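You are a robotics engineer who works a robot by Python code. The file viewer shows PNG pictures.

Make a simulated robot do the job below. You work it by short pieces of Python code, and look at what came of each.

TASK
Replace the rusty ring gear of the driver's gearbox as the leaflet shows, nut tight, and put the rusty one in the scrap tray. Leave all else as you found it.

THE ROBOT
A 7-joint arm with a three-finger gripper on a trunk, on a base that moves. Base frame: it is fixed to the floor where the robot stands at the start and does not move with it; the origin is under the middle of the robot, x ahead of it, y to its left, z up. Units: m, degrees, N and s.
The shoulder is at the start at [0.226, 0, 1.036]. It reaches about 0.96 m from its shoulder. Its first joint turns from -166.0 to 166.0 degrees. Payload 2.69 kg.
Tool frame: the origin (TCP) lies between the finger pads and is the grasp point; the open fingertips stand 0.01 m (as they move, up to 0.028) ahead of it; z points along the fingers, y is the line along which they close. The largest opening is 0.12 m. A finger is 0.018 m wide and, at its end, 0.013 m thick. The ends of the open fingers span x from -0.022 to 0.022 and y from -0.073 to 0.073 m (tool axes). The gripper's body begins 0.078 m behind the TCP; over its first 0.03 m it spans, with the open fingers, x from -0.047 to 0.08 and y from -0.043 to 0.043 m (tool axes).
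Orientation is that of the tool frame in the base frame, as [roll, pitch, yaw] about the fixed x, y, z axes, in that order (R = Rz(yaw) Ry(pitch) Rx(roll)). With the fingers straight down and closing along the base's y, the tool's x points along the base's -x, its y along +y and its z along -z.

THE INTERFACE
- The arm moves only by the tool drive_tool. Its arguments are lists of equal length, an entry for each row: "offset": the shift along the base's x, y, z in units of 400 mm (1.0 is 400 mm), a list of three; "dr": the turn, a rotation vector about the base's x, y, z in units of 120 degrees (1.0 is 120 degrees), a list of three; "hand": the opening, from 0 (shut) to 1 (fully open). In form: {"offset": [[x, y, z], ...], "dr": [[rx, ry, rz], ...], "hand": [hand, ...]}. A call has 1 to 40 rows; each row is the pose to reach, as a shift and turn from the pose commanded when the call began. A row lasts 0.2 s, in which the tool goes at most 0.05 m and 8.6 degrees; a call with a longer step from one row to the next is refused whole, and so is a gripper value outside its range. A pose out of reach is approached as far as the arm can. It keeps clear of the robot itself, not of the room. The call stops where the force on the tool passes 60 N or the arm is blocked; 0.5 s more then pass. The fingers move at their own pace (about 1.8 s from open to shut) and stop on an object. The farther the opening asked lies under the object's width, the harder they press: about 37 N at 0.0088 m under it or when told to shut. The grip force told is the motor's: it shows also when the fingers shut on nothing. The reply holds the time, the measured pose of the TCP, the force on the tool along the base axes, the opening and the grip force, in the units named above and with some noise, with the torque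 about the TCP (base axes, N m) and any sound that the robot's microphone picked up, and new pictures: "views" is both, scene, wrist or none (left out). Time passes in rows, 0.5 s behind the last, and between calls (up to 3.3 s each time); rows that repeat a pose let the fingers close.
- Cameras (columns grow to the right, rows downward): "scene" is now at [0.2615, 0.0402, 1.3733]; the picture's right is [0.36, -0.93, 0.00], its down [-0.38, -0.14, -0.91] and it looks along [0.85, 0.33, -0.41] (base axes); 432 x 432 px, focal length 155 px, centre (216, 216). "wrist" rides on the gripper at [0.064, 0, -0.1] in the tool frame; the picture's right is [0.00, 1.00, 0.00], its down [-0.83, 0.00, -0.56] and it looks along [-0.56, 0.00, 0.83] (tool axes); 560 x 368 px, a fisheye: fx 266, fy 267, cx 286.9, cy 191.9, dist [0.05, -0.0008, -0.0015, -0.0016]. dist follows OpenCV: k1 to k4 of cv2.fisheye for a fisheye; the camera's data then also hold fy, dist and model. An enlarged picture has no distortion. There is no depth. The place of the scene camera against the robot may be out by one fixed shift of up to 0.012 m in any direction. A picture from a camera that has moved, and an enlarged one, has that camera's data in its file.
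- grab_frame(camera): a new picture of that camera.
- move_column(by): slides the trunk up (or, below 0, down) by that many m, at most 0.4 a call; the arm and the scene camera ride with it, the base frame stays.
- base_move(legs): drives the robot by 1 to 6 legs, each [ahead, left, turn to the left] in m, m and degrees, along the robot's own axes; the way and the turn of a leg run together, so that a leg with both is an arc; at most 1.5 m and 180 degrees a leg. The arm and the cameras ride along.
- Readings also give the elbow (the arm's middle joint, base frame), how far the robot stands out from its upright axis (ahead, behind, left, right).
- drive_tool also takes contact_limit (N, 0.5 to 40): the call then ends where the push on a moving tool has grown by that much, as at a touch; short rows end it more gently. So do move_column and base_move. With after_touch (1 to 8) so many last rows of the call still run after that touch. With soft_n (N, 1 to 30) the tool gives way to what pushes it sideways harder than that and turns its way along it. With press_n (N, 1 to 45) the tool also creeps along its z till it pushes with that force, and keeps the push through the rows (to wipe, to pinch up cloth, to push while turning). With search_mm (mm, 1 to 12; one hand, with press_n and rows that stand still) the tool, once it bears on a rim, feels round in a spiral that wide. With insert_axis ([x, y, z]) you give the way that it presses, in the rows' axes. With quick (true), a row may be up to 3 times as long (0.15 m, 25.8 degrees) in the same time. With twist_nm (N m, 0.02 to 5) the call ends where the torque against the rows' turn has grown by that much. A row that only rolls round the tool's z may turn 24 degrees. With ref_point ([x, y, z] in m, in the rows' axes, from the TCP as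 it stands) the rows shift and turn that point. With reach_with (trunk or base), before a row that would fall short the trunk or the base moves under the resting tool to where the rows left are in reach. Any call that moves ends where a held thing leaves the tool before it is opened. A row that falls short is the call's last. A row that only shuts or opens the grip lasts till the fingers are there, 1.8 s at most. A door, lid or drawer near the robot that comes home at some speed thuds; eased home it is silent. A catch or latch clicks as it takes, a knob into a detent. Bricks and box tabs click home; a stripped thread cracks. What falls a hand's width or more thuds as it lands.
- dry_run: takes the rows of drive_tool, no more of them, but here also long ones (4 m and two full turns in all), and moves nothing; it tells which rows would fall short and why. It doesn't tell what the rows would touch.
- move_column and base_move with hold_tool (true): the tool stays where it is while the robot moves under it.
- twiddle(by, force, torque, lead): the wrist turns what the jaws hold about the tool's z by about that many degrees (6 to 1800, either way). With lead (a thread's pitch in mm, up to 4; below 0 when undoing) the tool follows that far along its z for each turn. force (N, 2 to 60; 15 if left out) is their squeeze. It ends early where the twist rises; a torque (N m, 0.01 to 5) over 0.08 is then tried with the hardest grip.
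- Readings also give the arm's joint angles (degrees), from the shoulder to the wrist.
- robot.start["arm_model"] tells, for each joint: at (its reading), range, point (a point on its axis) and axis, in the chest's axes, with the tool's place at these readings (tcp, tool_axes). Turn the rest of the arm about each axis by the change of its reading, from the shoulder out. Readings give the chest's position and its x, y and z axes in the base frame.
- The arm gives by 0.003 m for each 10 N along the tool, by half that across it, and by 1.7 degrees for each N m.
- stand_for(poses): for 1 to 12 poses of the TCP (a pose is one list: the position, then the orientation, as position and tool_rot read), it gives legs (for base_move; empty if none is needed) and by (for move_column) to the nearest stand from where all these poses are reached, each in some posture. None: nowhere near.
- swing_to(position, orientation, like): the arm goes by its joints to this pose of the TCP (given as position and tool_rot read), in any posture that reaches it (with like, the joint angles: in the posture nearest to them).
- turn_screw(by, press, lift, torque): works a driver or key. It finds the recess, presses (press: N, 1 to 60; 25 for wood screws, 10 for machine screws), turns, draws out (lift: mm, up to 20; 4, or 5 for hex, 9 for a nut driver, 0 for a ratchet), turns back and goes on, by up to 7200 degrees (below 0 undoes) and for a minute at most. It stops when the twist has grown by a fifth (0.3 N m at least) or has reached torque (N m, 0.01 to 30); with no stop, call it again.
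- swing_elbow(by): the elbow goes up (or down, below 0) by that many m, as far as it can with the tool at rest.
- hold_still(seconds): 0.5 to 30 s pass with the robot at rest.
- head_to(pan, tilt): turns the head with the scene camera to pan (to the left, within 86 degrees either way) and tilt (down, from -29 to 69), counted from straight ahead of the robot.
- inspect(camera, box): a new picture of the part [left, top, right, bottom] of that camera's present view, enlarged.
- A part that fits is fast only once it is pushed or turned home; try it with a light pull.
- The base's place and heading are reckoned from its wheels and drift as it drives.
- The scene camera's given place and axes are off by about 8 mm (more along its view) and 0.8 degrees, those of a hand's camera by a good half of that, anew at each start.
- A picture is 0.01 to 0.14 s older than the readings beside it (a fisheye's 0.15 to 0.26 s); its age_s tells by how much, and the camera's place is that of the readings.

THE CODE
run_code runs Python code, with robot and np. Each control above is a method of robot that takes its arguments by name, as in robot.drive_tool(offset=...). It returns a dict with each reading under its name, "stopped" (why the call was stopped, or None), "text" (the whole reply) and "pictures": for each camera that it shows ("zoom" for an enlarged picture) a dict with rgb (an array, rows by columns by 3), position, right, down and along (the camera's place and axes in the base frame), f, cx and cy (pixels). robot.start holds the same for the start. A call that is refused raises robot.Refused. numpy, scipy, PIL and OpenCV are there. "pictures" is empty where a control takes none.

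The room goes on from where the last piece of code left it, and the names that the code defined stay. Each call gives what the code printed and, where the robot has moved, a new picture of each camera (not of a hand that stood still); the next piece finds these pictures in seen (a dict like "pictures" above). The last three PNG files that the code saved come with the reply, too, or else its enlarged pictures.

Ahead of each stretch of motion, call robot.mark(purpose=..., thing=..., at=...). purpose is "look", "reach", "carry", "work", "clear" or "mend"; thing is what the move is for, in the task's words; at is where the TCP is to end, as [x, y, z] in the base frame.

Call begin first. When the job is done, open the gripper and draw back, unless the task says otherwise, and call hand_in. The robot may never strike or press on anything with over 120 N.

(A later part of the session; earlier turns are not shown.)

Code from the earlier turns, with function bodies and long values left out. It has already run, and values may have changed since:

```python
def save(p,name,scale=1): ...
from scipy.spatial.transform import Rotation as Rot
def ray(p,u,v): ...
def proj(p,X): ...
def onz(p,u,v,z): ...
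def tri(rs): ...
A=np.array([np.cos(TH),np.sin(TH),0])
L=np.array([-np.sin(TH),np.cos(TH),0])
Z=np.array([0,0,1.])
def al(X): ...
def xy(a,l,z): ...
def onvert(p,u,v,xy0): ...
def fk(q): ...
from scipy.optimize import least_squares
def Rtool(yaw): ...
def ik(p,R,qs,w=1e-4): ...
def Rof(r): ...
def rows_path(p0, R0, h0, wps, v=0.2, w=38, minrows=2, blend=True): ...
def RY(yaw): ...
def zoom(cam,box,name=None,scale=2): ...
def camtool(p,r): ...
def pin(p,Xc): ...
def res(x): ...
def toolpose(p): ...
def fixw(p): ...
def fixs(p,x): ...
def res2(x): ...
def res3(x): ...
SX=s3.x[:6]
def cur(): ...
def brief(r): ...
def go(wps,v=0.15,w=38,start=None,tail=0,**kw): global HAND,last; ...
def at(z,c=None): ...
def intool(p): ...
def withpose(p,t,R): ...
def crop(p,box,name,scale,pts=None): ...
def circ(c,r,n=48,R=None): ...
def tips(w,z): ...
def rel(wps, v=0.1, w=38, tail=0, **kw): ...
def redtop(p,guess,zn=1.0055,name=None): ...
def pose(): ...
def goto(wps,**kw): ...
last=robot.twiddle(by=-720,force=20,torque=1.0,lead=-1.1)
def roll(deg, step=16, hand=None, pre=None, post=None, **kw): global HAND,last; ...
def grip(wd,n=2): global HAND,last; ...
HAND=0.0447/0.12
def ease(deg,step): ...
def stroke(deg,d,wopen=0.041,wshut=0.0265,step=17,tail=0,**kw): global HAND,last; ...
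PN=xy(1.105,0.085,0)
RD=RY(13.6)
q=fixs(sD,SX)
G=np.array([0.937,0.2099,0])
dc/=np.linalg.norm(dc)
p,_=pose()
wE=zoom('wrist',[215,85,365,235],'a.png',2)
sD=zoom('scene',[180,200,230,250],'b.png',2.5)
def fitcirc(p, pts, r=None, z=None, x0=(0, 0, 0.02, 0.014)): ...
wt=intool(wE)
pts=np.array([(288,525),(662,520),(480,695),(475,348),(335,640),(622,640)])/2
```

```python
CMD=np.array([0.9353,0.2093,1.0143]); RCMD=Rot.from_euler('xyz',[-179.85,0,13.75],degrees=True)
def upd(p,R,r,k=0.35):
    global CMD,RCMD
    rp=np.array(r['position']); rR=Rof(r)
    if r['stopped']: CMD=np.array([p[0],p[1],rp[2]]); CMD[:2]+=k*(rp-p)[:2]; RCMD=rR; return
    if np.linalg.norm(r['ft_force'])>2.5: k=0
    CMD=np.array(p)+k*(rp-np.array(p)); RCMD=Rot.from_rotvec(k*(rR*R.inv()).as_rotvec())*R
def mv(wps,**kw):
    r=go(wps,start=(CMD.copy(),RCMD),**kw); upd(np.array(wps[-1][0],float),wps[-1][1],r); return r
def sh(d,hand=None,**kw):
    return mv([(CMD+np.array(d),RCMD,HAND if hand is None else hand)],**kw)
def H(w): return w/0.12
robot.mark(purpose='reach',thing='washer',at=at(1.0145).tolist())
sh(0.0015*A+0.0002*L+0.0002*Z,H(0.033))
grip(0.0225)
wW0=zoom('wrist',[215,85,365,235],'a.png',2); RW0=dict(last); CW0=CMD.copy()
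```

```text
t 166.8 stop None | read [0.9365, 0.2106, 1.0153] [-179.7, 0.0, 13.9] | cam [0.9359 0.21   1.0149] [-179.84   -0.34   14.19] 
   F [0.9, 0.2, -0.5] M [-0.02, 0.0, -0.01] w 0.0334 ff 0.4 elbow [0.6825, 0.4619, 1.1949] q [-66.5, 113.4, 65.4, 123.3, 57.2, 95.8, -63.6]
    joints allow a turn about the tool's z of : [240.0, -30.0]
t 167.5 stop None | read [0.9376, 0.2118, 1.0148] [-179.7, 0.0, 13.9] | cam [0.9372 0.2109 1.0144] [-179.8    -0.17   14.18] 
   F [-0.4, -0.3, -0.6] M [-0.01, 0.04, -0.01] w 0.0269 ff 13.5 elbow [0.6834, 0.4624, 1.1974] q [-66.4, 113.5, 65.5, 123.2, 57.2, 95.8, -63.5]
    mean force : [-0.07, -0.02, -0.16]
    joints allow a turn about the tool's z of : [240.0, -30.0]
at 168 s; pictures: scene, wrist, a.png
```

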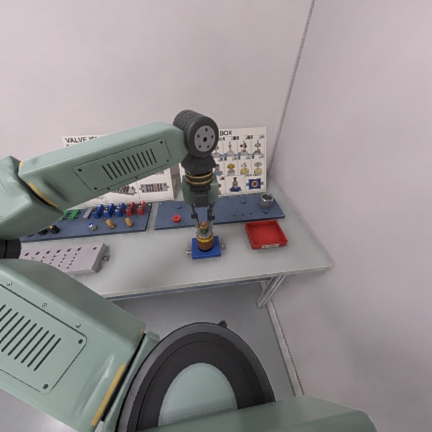

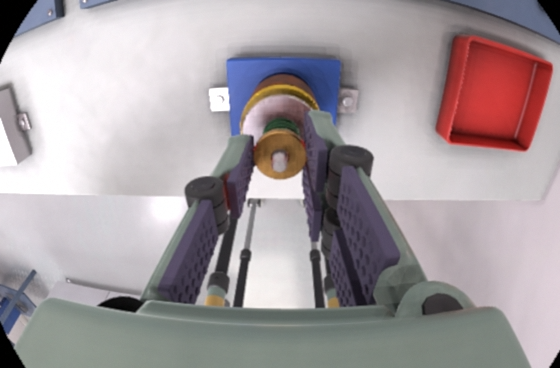

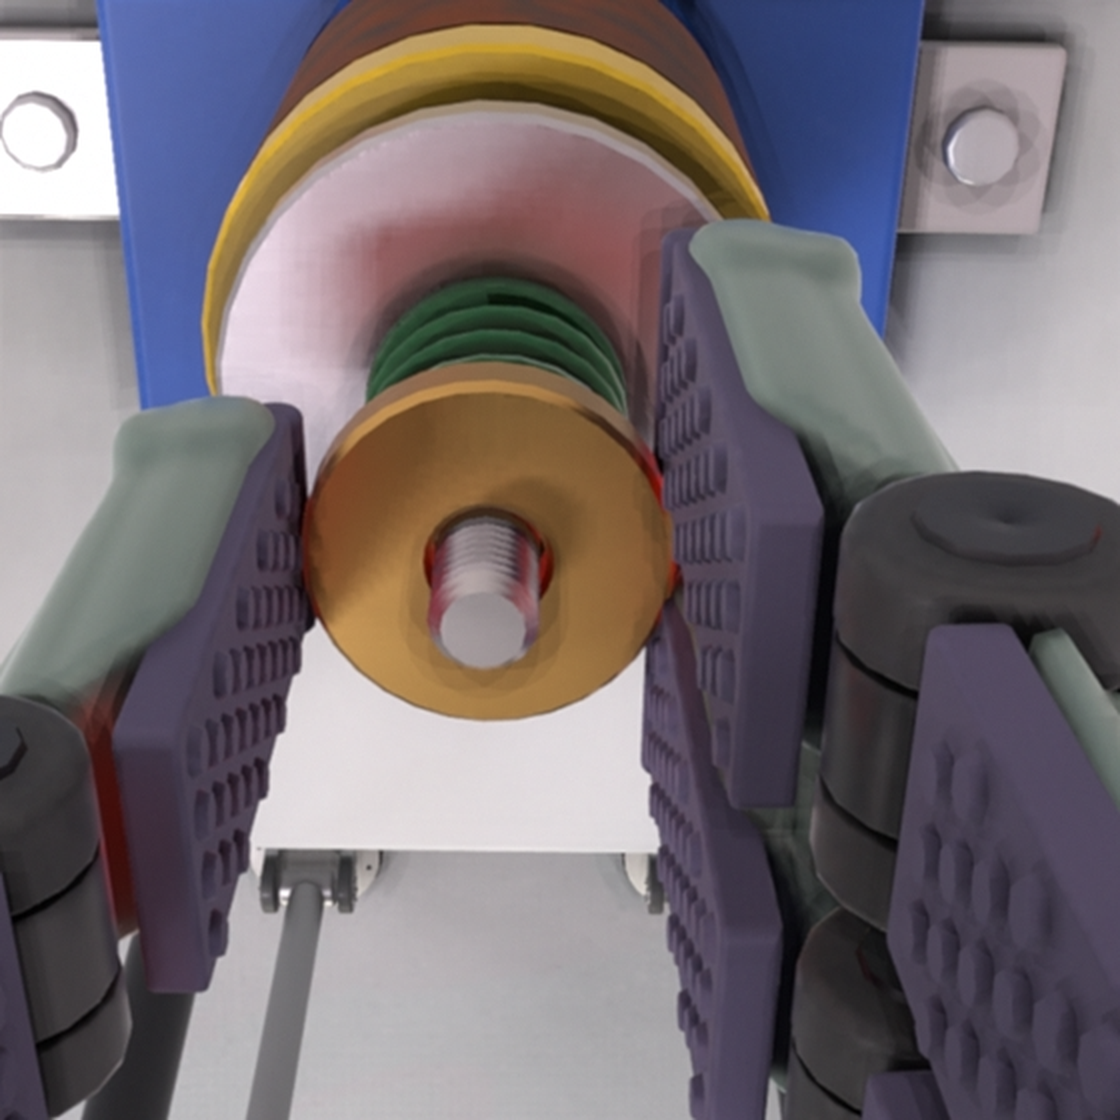

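```python
CMD=np.array([0.938,0.2111,1.0147])
def upd(p,R,r,k=0.0):
    global CMD,RCMD
    CMD=np.array(p,float); RCMD=R
    if r['stopped']: CMD[2]=r['position'][2]
P2=np.array([1.1437,0.3002,0]); ZP=0.884
robot.mark(purpose='carry',thing='washer',at=at(ZP+0.0265,P2).tolist())
sh([0,0,0.020],v=0.04)
p=CMD.copy()
mv([(at(1.042,p+0.15*(P2-p)),RD,HAND),(at(1.01,p+0.6*(P2-p)),RD,HAND),(at(0.95,p+0.96*(P2-p)),RD,HAND),(at(ZP+0.0265+0.016,P2),RD,HAND)],v=0.16,tail=2)
wE=zoom('wrist',[215,85,365,235],'a.png',2)
sD=zoom('scene',[172,188,208,224],'b.png',2.5)
```

```text
t 168.8 stop None | read [0.9387, 0.2106, 1.0343] [-179.8, 0.0, 13.9] | cam [0.9375 0.2102 1.034 ] [-179.87   -0.2    14.11] 
   F [0.8, 0.8, -0.4] M [-0.02, 0.02, 0.01] w 0.0265 ff 13.3 elbow [0.6846, 0.4593, 1.2014] q [-66.2, 114.7, 63.7, 121.0, 55.4, 97.6, -62.8]
    joints allow a turn about the tool's z of : [240.0, -30.0]
t 171.5 stop None | read [1.1424, 0.3, 0.928] [179.7, -0.1, 13.4] | cam [1.142  0.2988 0.9263] [179.6   -0.09  13.69] 
   F [-0.5, -0.1, -0.8] M [-0.02, -0.03, 0.0] w 0.0265 ff 12.6 elbow [0.8057, 0.429, 1.1291] q [-45.4, 104.5, 87.3, 84.9, 75.5, 93.7, -39.8]
    mean force : [0.15, -0.04, -0.27]
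    joints allow a turn about the tool's z of : [210.0, -140.0]
at 172 s; pictures: scene, wrist, a.png, b.png
```

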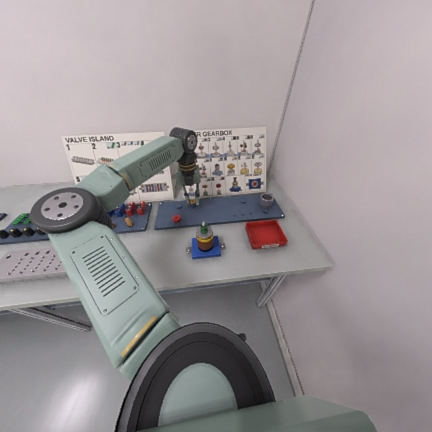

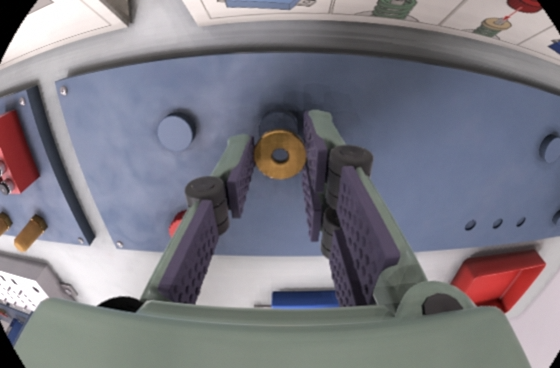

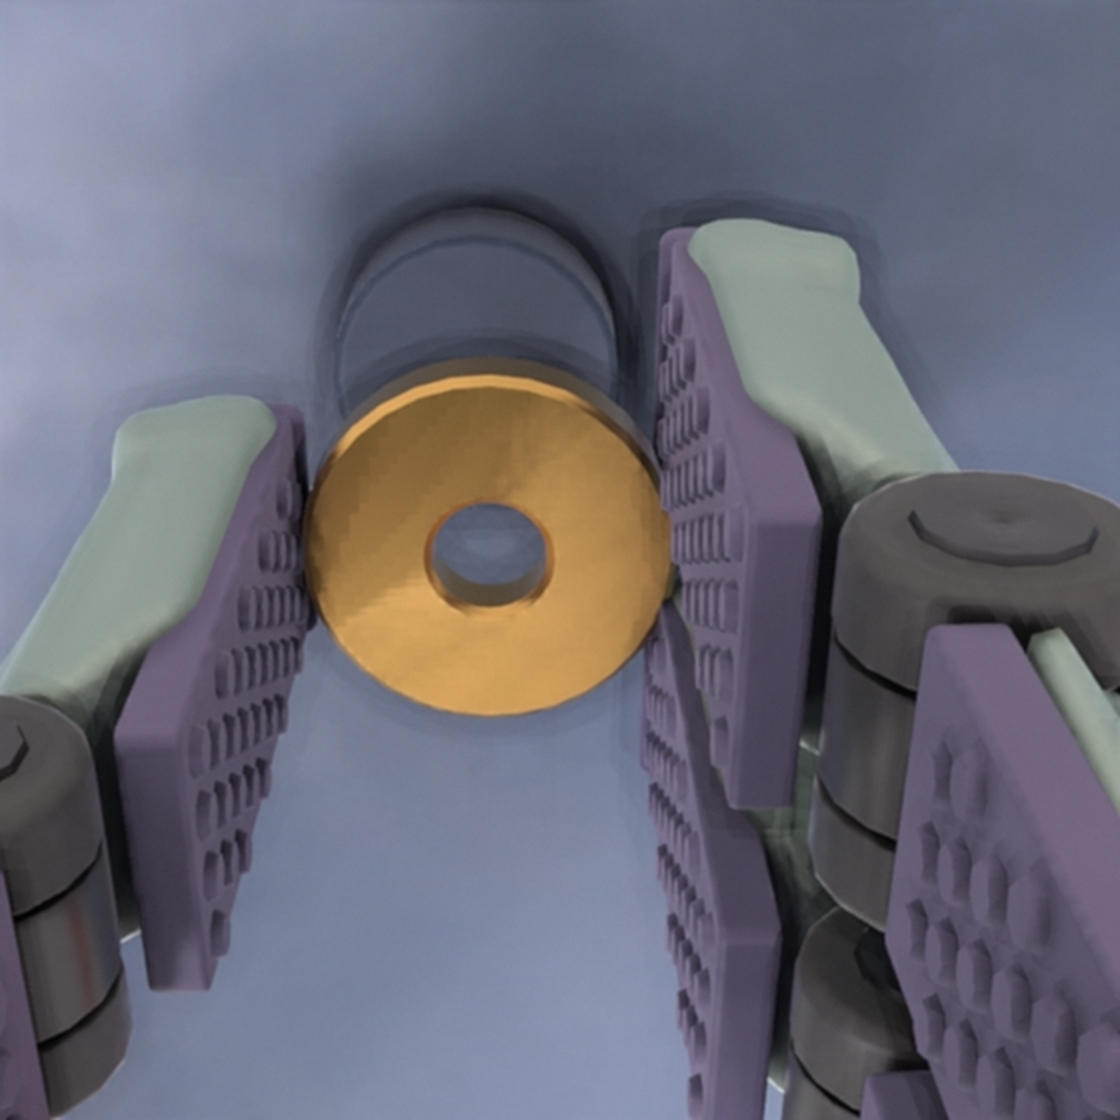

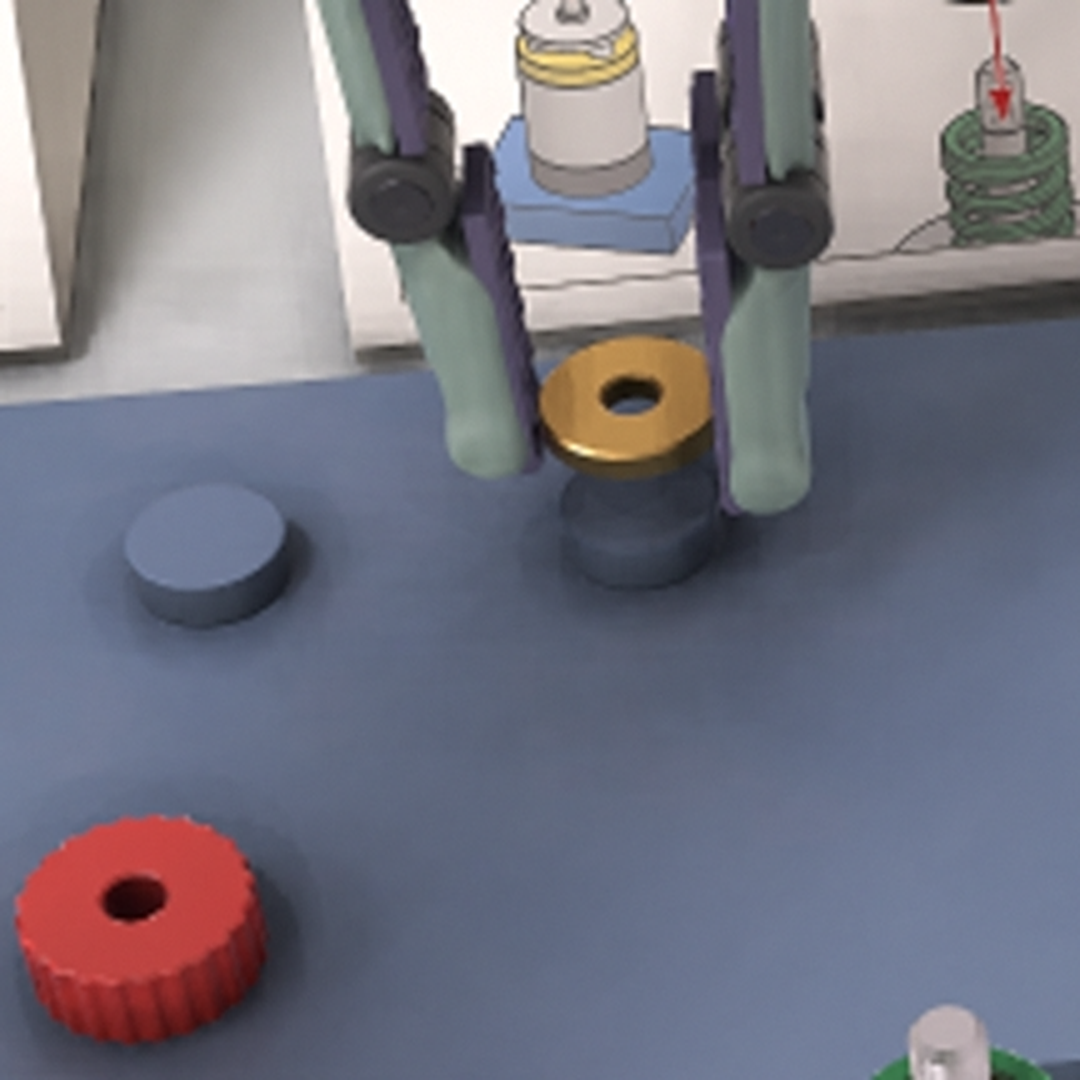

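```python
wt=intool(wE); wW1=wE
print('ped',fitcirc(wt,np.array([(337,365),(618,350),(477,236),(380,272),(575,272)])/2,z=0.928-ZP))
print('ped r12',fitcirc(wt,np.array([(337,365),(618,350),(477,236),(380,272),(575,272)])/2,r=0.012,x0=(0,0,0.044,0.012)))
print('washer',fitcirc(wt,np.array([(303,548),(675,545),(490,716),(490,374),(350,662),(630,664)])/2,z=0.0218))
```

```text
ped (array([ 0.005 , -0.0006,  0.044 ,  0.0116]), np.float64(0.06746098436400359))
ped r12 (array([ 0.0034, -0.0007,  0.0484,  0.012 ]), np.float64(0.06945020212614436))
washer (array([-0.0003,  0.0007,  0.0218,  0.0139]), np.float64(0.15481420695593467))
at 172 s; pictures: none, as the robot has not moved
```

```python
p=CMD+0.0037*A+0.0012*L
mv([(at(CMD[2]-0.007,p),RD,HAND),(at(0.905,p),RD,HAND)],v=0.015,contact_limit=3)
wE=zoom('wrist',[215,85,365,235],'a.png',2)
sD=zoom('scene',[172,188,208,224],'b.png',2.5)
```

```text
t 174.0 stop stopped in row 10: the force on the tool changed by as much as was asked; the commanded pose now lies on the row's line, as far along as the tool got | read [1.1465, 0.302, 0.908] [179.7, -0.1, 13.4] | cam [1.1459 0.3012 0.9101] [179.69  -0.22  13.81] 
   F [-0.1, 0.5, -0.6] M [-0.02, -0.01, -0.04] w 0.0265 ff 12.4 elbow [0.8082, 0.4301, 1.1194] q [-45.1, 103.2, 88.6, 84.7, 76.7, 92.4, -39.5]
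    joints allow a turn about the tool's z of : [210.0, -140.0]
    stopped in row 10 : the force on the tool changed by as much as was asked; the commanded pose now lies on the row's line, as far along as the tool got
at 174 s; pictures: scene, wrist, a.png, b.png
```

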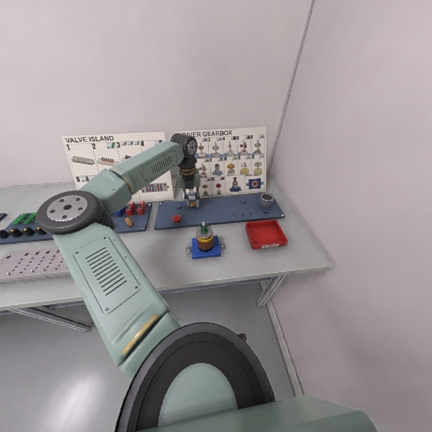

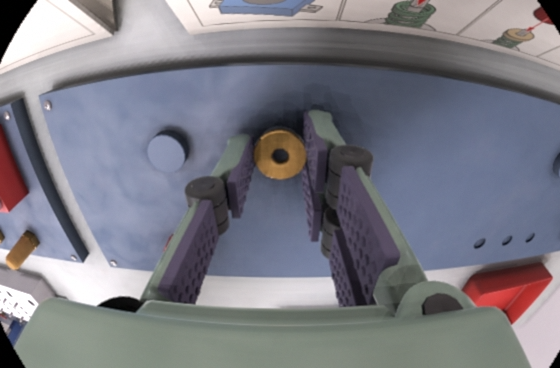

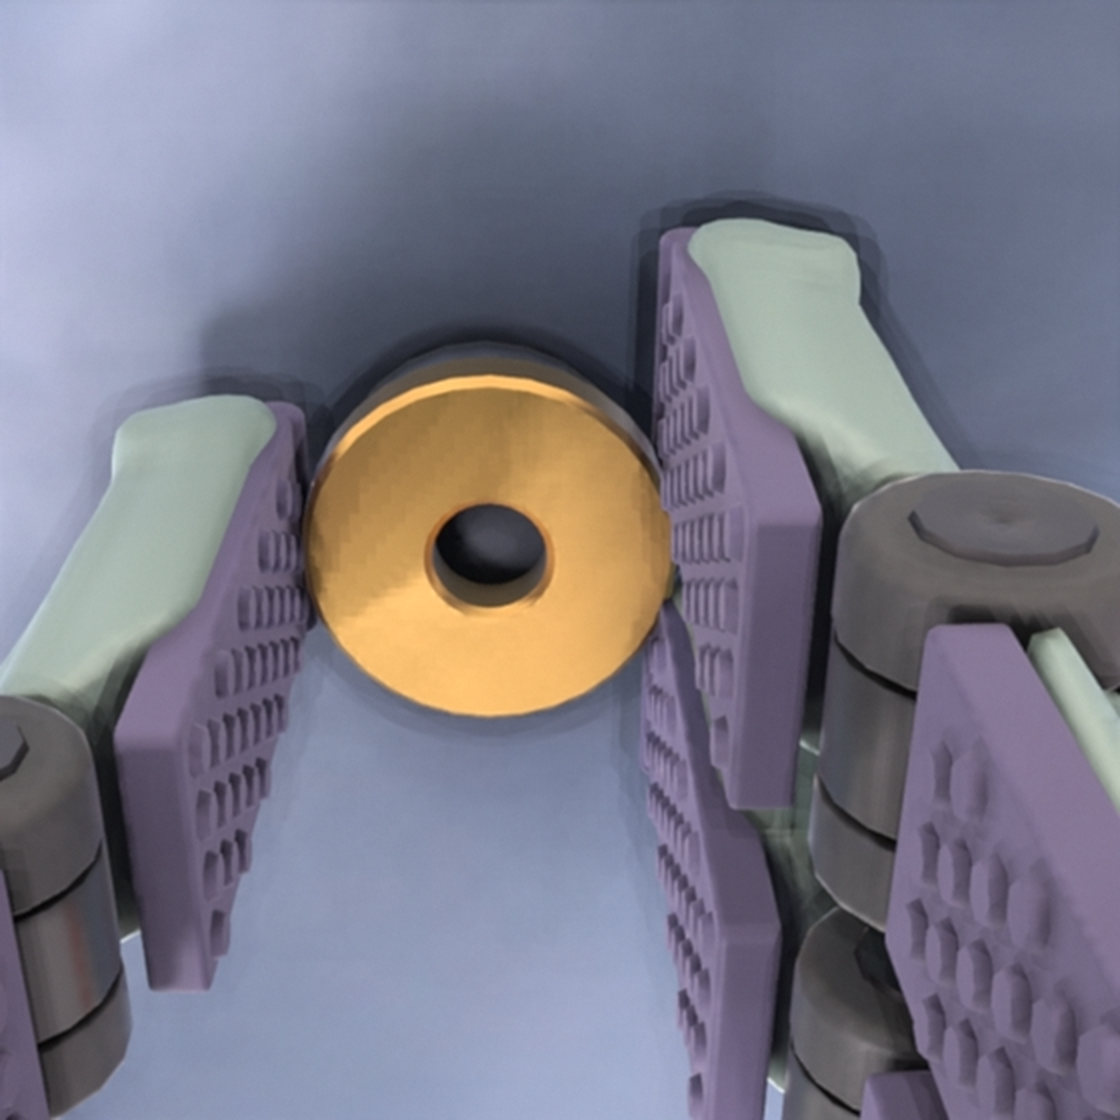

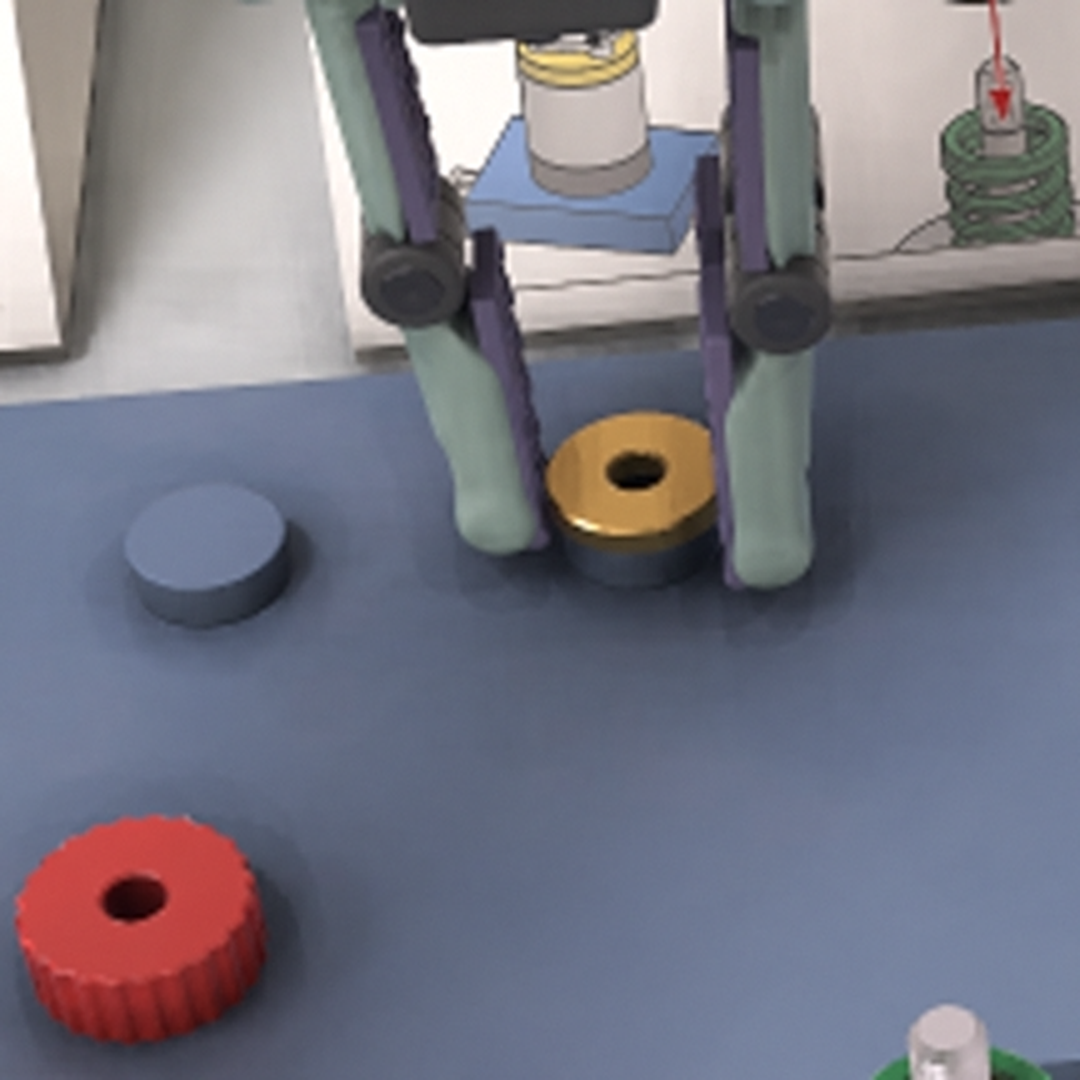

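```python
robot.mark(purpose='clear',thing='washer',at=at(0.94,CMD).tolist())
grip(0.038,n=1); PW=CMD.copy(); RWplace=dict(last)
wWrel=zoom('wrist',[215,85,365,235],'c.png',1)
p=CMD.copy(); G=np.array([0.9375,0.2102,0])
robot.mark(purpose='reach',thing='spring',at=at(0.998).tolist())
mv([(at(0.945,p),RD,HAND),(at(1.02,p+0.45*(G-p)),RD,HAND),(at(1.048,p+0.85*(G-p)),RD,HAND),(at(1.040),RD,HAND),(at(0.998),RD,HAND)],v=0.15,tail=2)
wE=zoom('wrist',[215,85,365,235],'a.png',2)
sD=zoom('scene',[180,200,230,250],'b.png',2.5)
```

```text
t 174.5 stop None | read [1.1474, 0.3024, 0.9092] [179.7, -0.1, 13.4] | cam [1.1471 0.3022 0.9107] [179.68  -0.06  13.62] 
   F [-0.1, 0.0, 0.8] M [0.03, 0.0, -0.02] w 0.0375 ff 0.0 elbow [0.8077, 0.4299, 1.1216] q [-45.0, 103.2, 88.6, 84.6, 76.6, 92.4, -39.5]
    mean force : [0.14, -0.08, 0.14]
    joints allow a turn about the tool's z of : [210.0, -140.0]
t 177.8 stop None | read [0.9387, 0.2074, 1.0001] [179.7, -0.1, 13.5] | cam [0.9367 0.2079 1.0009] [179.67  -0.06  13.76] 
   F [0.6, 0.1, -0.7] M [0.02, -0.04, -0.01] w 0.0375 ff 0.1 elbow [0.6849, 0.4637, 1.1882] q [-66.3, 112.4, 67.0, 124.6, 58.5, 94.4, -63.6]
    mean force : [-0.03, 0.32, 0.0]
    joints allow a turn about the tool's z of : [240.0, -40.0]
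at 178 s; pictures: scene, wrist, c.png, a.png, b.png
```

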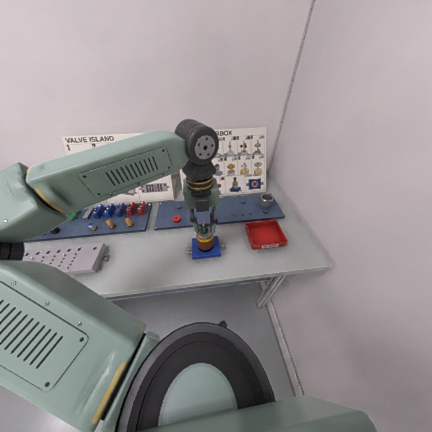

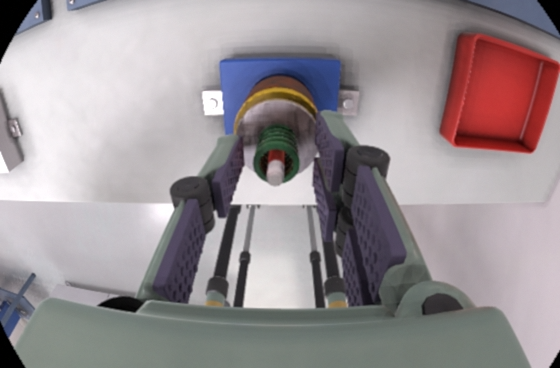

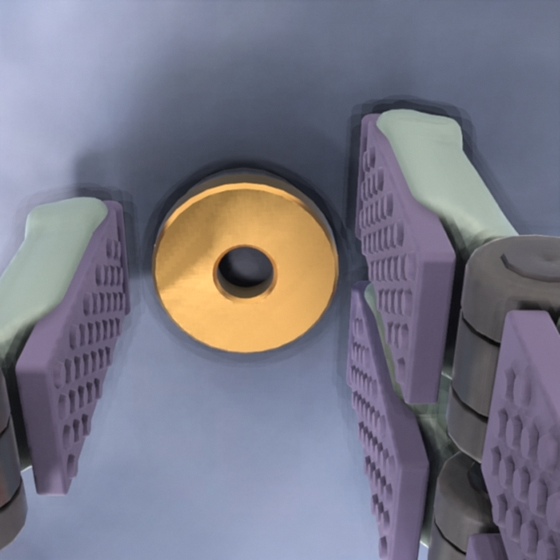

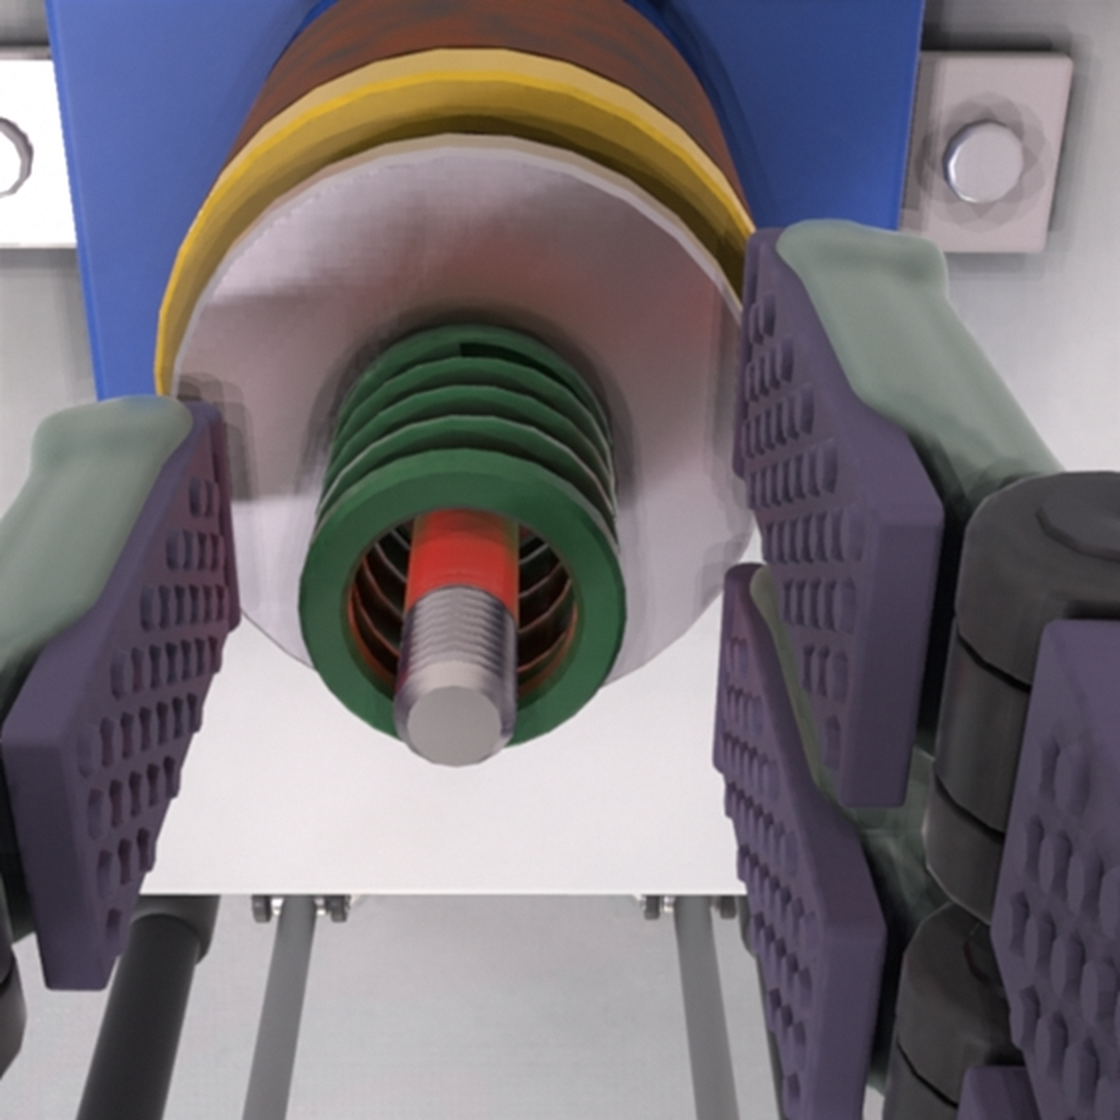

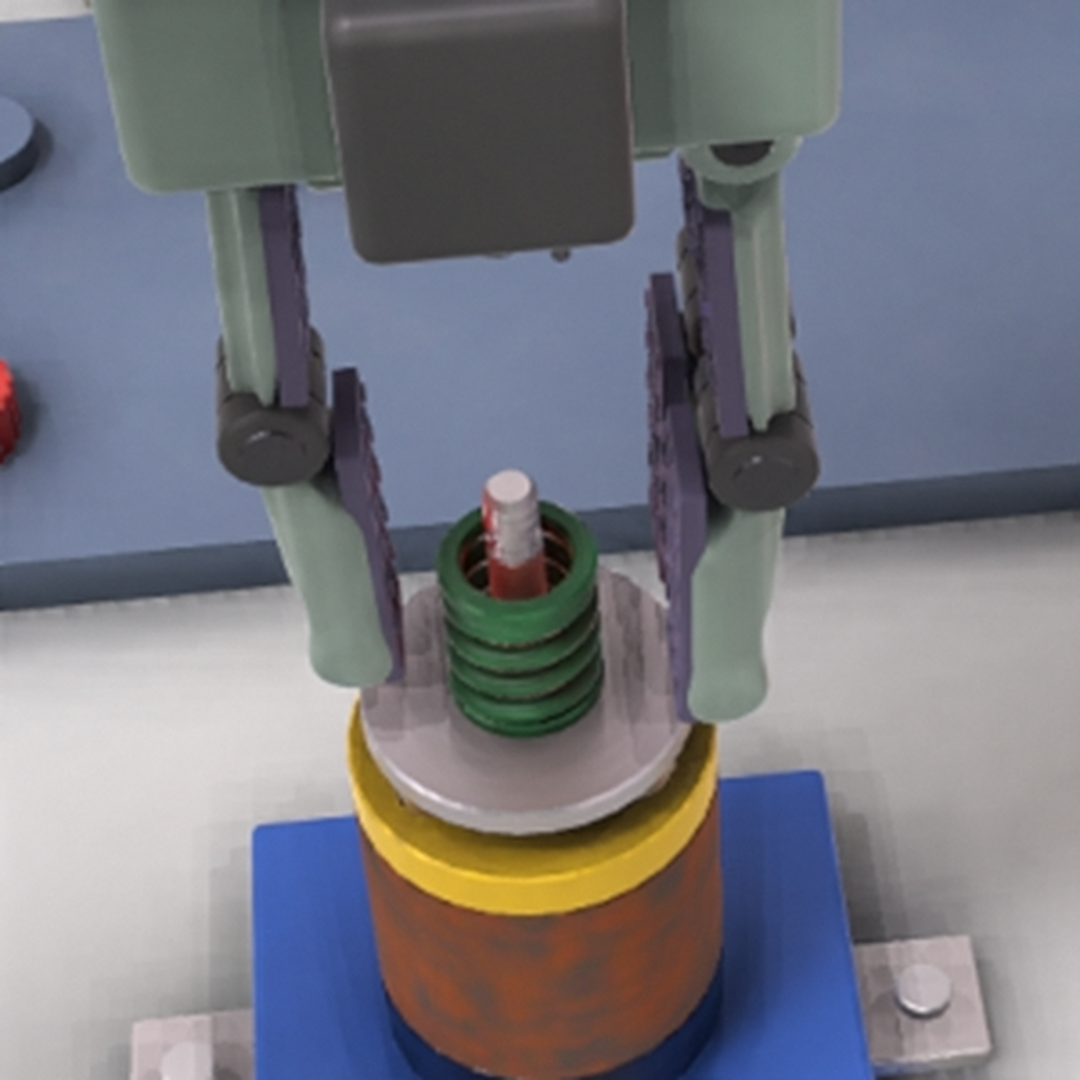

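```python
wt=intool(wE)
print('spring',fitcirc(wt,np.array([(300,603),(626,598),(470,449),(350,490),(590,500),(345,705),(585,705)])/2,z=0.0124))
print('shaft',onz(wt,454/2,725/2,-0.002))
robot.mark(purpose='reach',thing='spring',at=at(0.998).tolist())
grip(0.027,n=2)
wE=zoom('wrist',[215,85,365,235],'a.png',2)
```

```text
spring (array([ 0.0003, -0.0008,  0.0124,  0.0116]), np.float64(0.3067952922778221))
shaft [-0.0006 -0.0009 -0.002 ]
t 178.6 stop None | read [0.9387, 0.2074, 1.0002] [179.7, -0.1, 13.4] | cam [0.9367 0.2078 1.001 ] [179.66  -0.06  13.75] 
   F [0.5, 0.7, 0.0] M [0.0, 0.0, -0.02] w 0.0267 ff 0.0 elbow [0.6849, 0.4637, 1.1882] q [-66.3, 112.4, 67.0, 124.6, 58.4, 94.3, -63.6]
    mean force : [-0.1, 0.18, -0.12]
    joints allow a turn about the tool's z of : [240.0, -40.0]
at 179 s; pictures: scene, wrist, a.png
```

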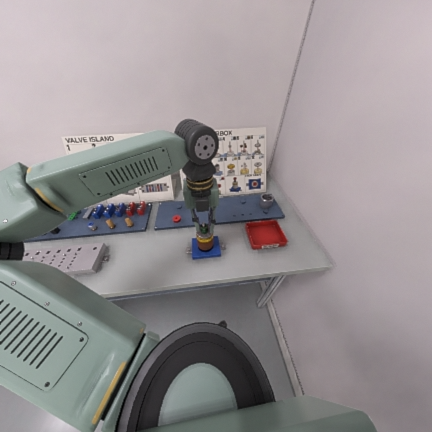

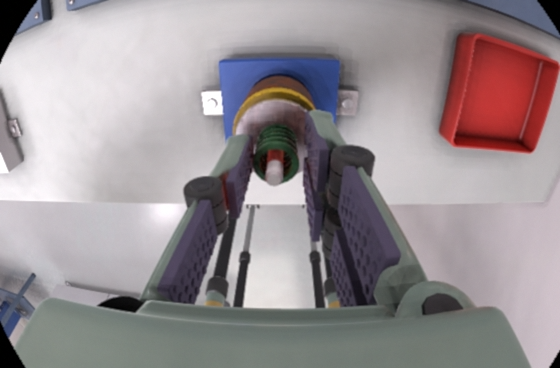

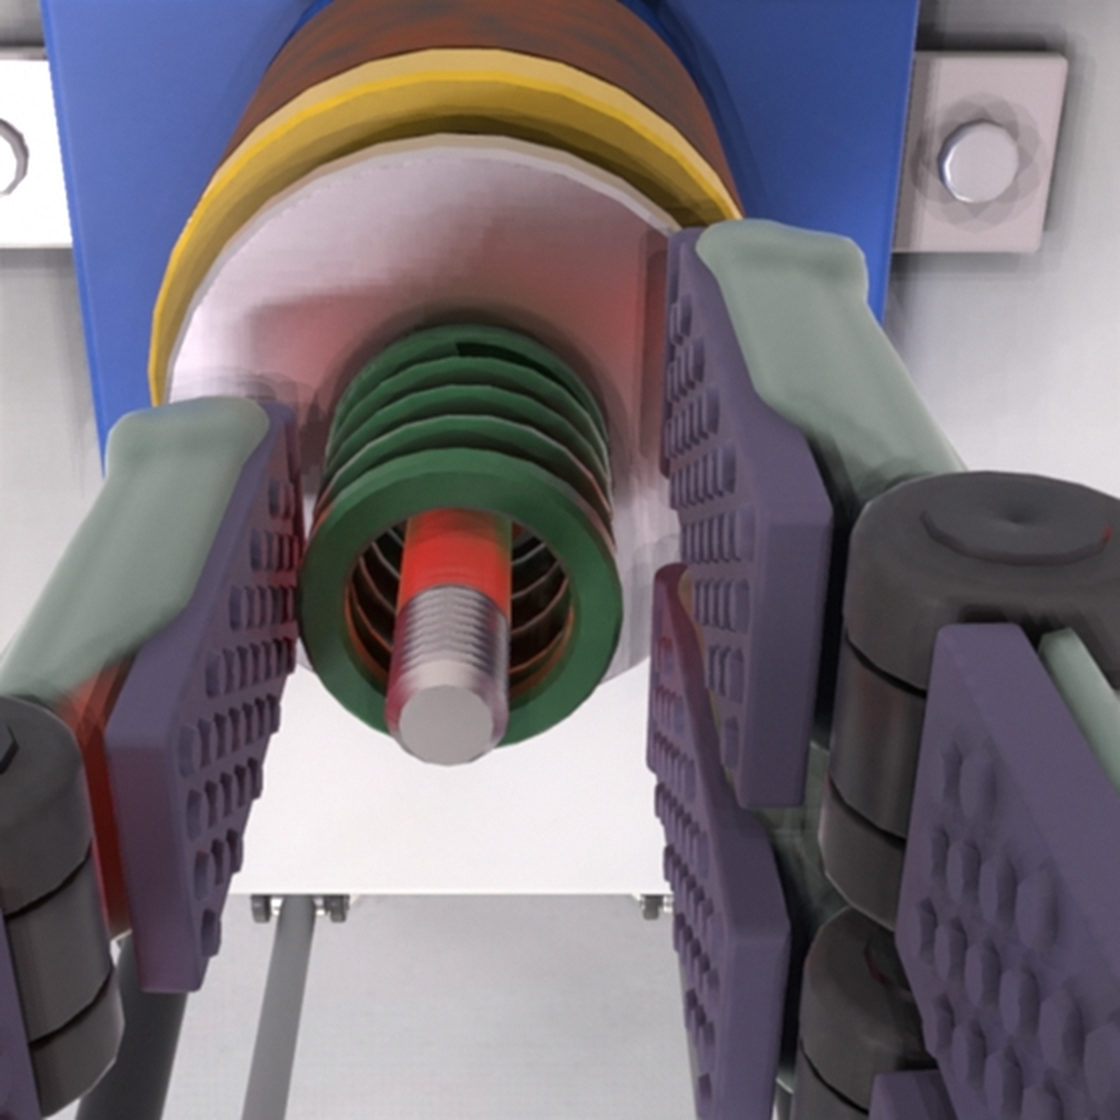

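```python
sh(0.0016*L-0.001*Z,H(0.027))
grip(0.0175)
wS0=zoom('wrist',[215,85,365,235],'a.png',2); RS0=dict(last)
```

```text
t 179.1 stop None | read [0.9371, 0.2102, 0.9994] [179.7, -0.1, 13.4] | cam [0.9371 0.2111 0.9994] [179.73  -0.11  13.75] 
   F [0.1, -0.2, 0.6] M [-0.02, 0.01, 0.0] w 0.0267 ff 0.1 elbow [0.6852, 0.4643, 1.1891] q [-66.5, 112.3, 67.1, 124.7, 58.6, 94.3, -63.5]
    joints allow a turn about the tool's z of : [240.0, -40.0]
t 180.1 stop None | read [0.9371, 0.2105, 0.9991] [179.7, -0.1, 13.4] | cam [0.9371 0.2113 0.9991] [179.74  -0.11  13.75] 
   F [0.4, 0.4, 0.0] M [0.01, 0.03, 0.02] w 0.0221 ff 14.6 elbow [0.6833, 0.467, 1.1859] q [-66.5, 112.3, 67.2, 124.7, 58.6, 94.3, -63.4]
    mean force : [0.22, 0.01, 0.34]
    joints allow a turn about the tool's z of : [240.0, -40.0]
at 180 s; pictures: scene, wrist, a.png
```

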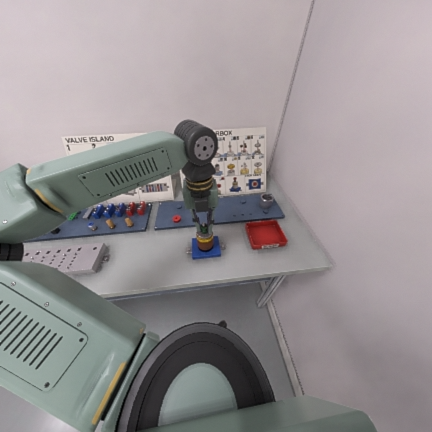

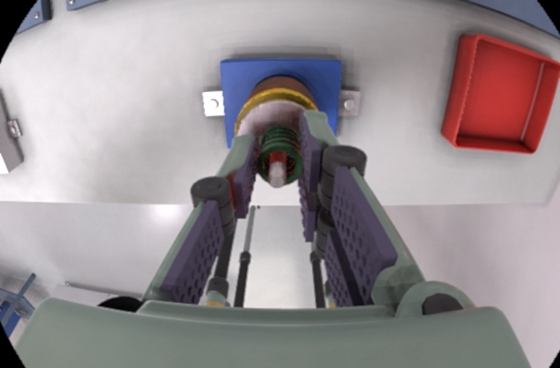

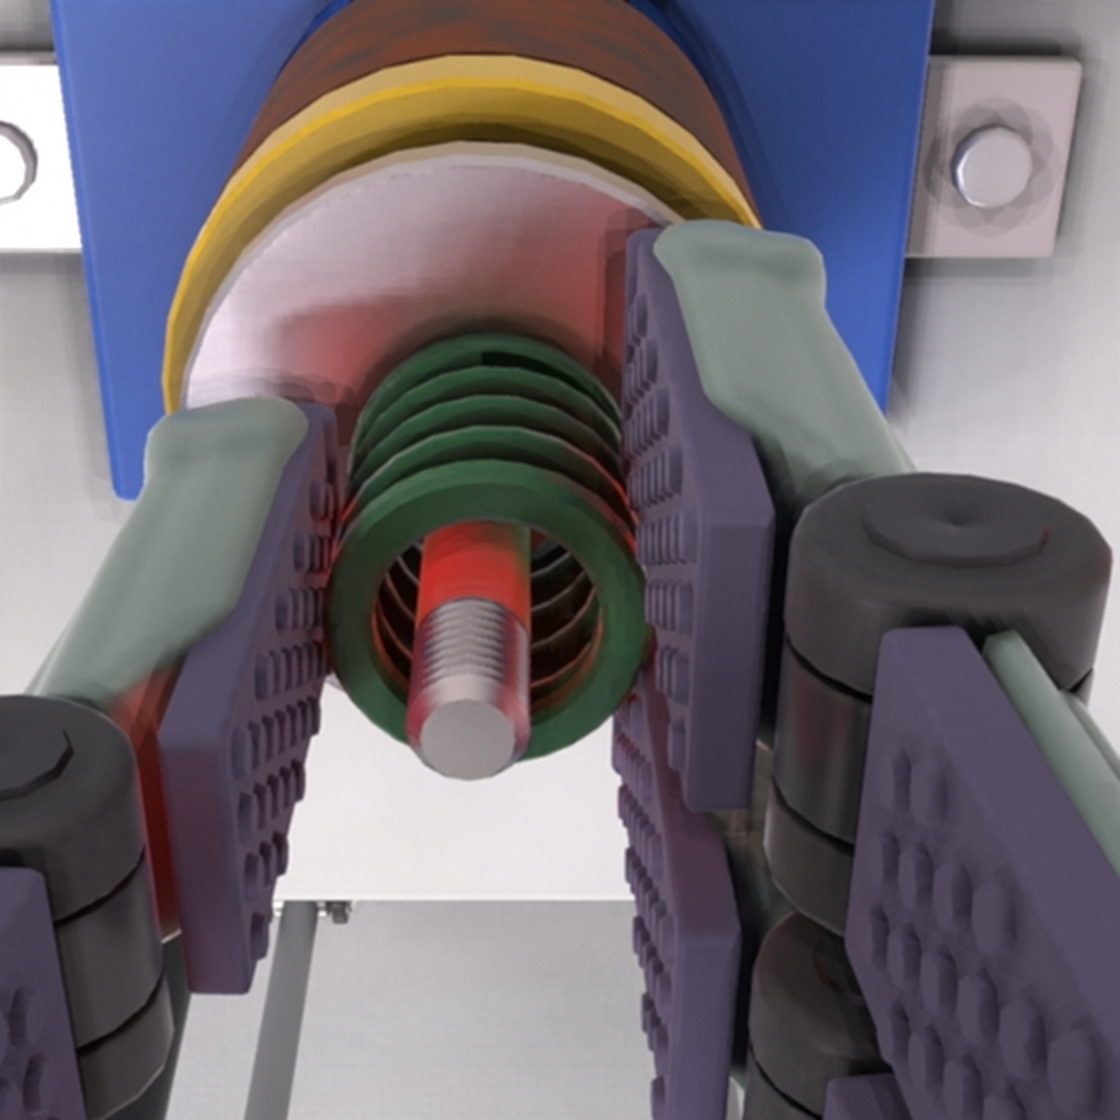

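```python
G=np.array([0.9367,0.2113,0]); CS0=CMD.copy()
CMD[2]+=0.001
PS=xy(1.105,0.018,0)
robot.mark(purpose='carry',thing='spring',at=at(0.9146,PS).tolist())
sh([0,0,0.052],v=0.06)
p=CMD.copy()
mv([(at(1.055,p+0.2*(PS-p)),RD,HAND),(at(1.02,p+0.62*(PS-p)),RD,HAND),(at(0.96,p+0.96*(PS-p)),RD,HAND),(at(0.923,PS),RD,HAND)],v=0.16)
sh([0,0,-0.016],v=0.012,contact_limit=2.5)
wS1=zoom('wrist',[215,85,365,235],'a.png',2)
sD=zoom('scene',[170,190,220,240],'b.png',2.5)
```

```text
t 181.9 stop None | read [0.9367, 0.2102, 1.0517] [179.7, 0.0, 13.4] | cam [0.936  0.2105 1.0511] [179.59  -0.08  13.73] 
   F [-0.1, -0.3, 0.3] M [-0.02, 0.03, 0.0] w 0.0221 ff 14.4 elbow [0.6807, 0.4606, 1.206] q [-66.6, 115.4, 61.8, 119.4, 53.6, 99.0, -61.8]
    joints allow a turn about the tool's z of : [240.0, -20.0]
t 184.6 stop None | read [1.0657, 0.2841, 0.9249] [179.6, 0.0, 13.5] | cam [1.0655 0.2831 0.9261] [179.73  -0.1   13.69] 
   F [0.5, 0.2, -0.2] M [0.02, -0.01, -0.02] w 0.0221 ff 14.5 elbow [0.749, 0.459, 1.1382] q [-55.8, 105.7, 84.4, 103.2, 73.2, 91.5, -47.8]
    joints allow a turn about the tool's z of : [220.0, -130.0]
t 186.8 stop stopped in row 8: the force on the tool changed by as much as was asked; the commanded pose now lies on the row's line, as far along as the tool got | read [1.0677, 0.2855, 0.9125] [179.6, 0.0, 13.4] | cam [1.0674 0.2843 0.9131] [179.54  -0.05  13.71] 
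   F [-1.0, 0.6, 0.5] M [0.0, -0.05, -0.01] w 0.0221 ff 14.0 elbow [0.7521, 0.4618, 1.1282] q [-55.8, 104.5, 84.9, 103.3, 74.5, 91.3, -47.9]
    joints allow a turn about the tool's z of : [220.0, -130.0]
    stopped in row 8 : the force on the tool changed by as much as was asked; the commanded pose now lies on the row's line, as far along as the tool got
at 187 s; pictures: scene, wrist, a.png, b.png
```

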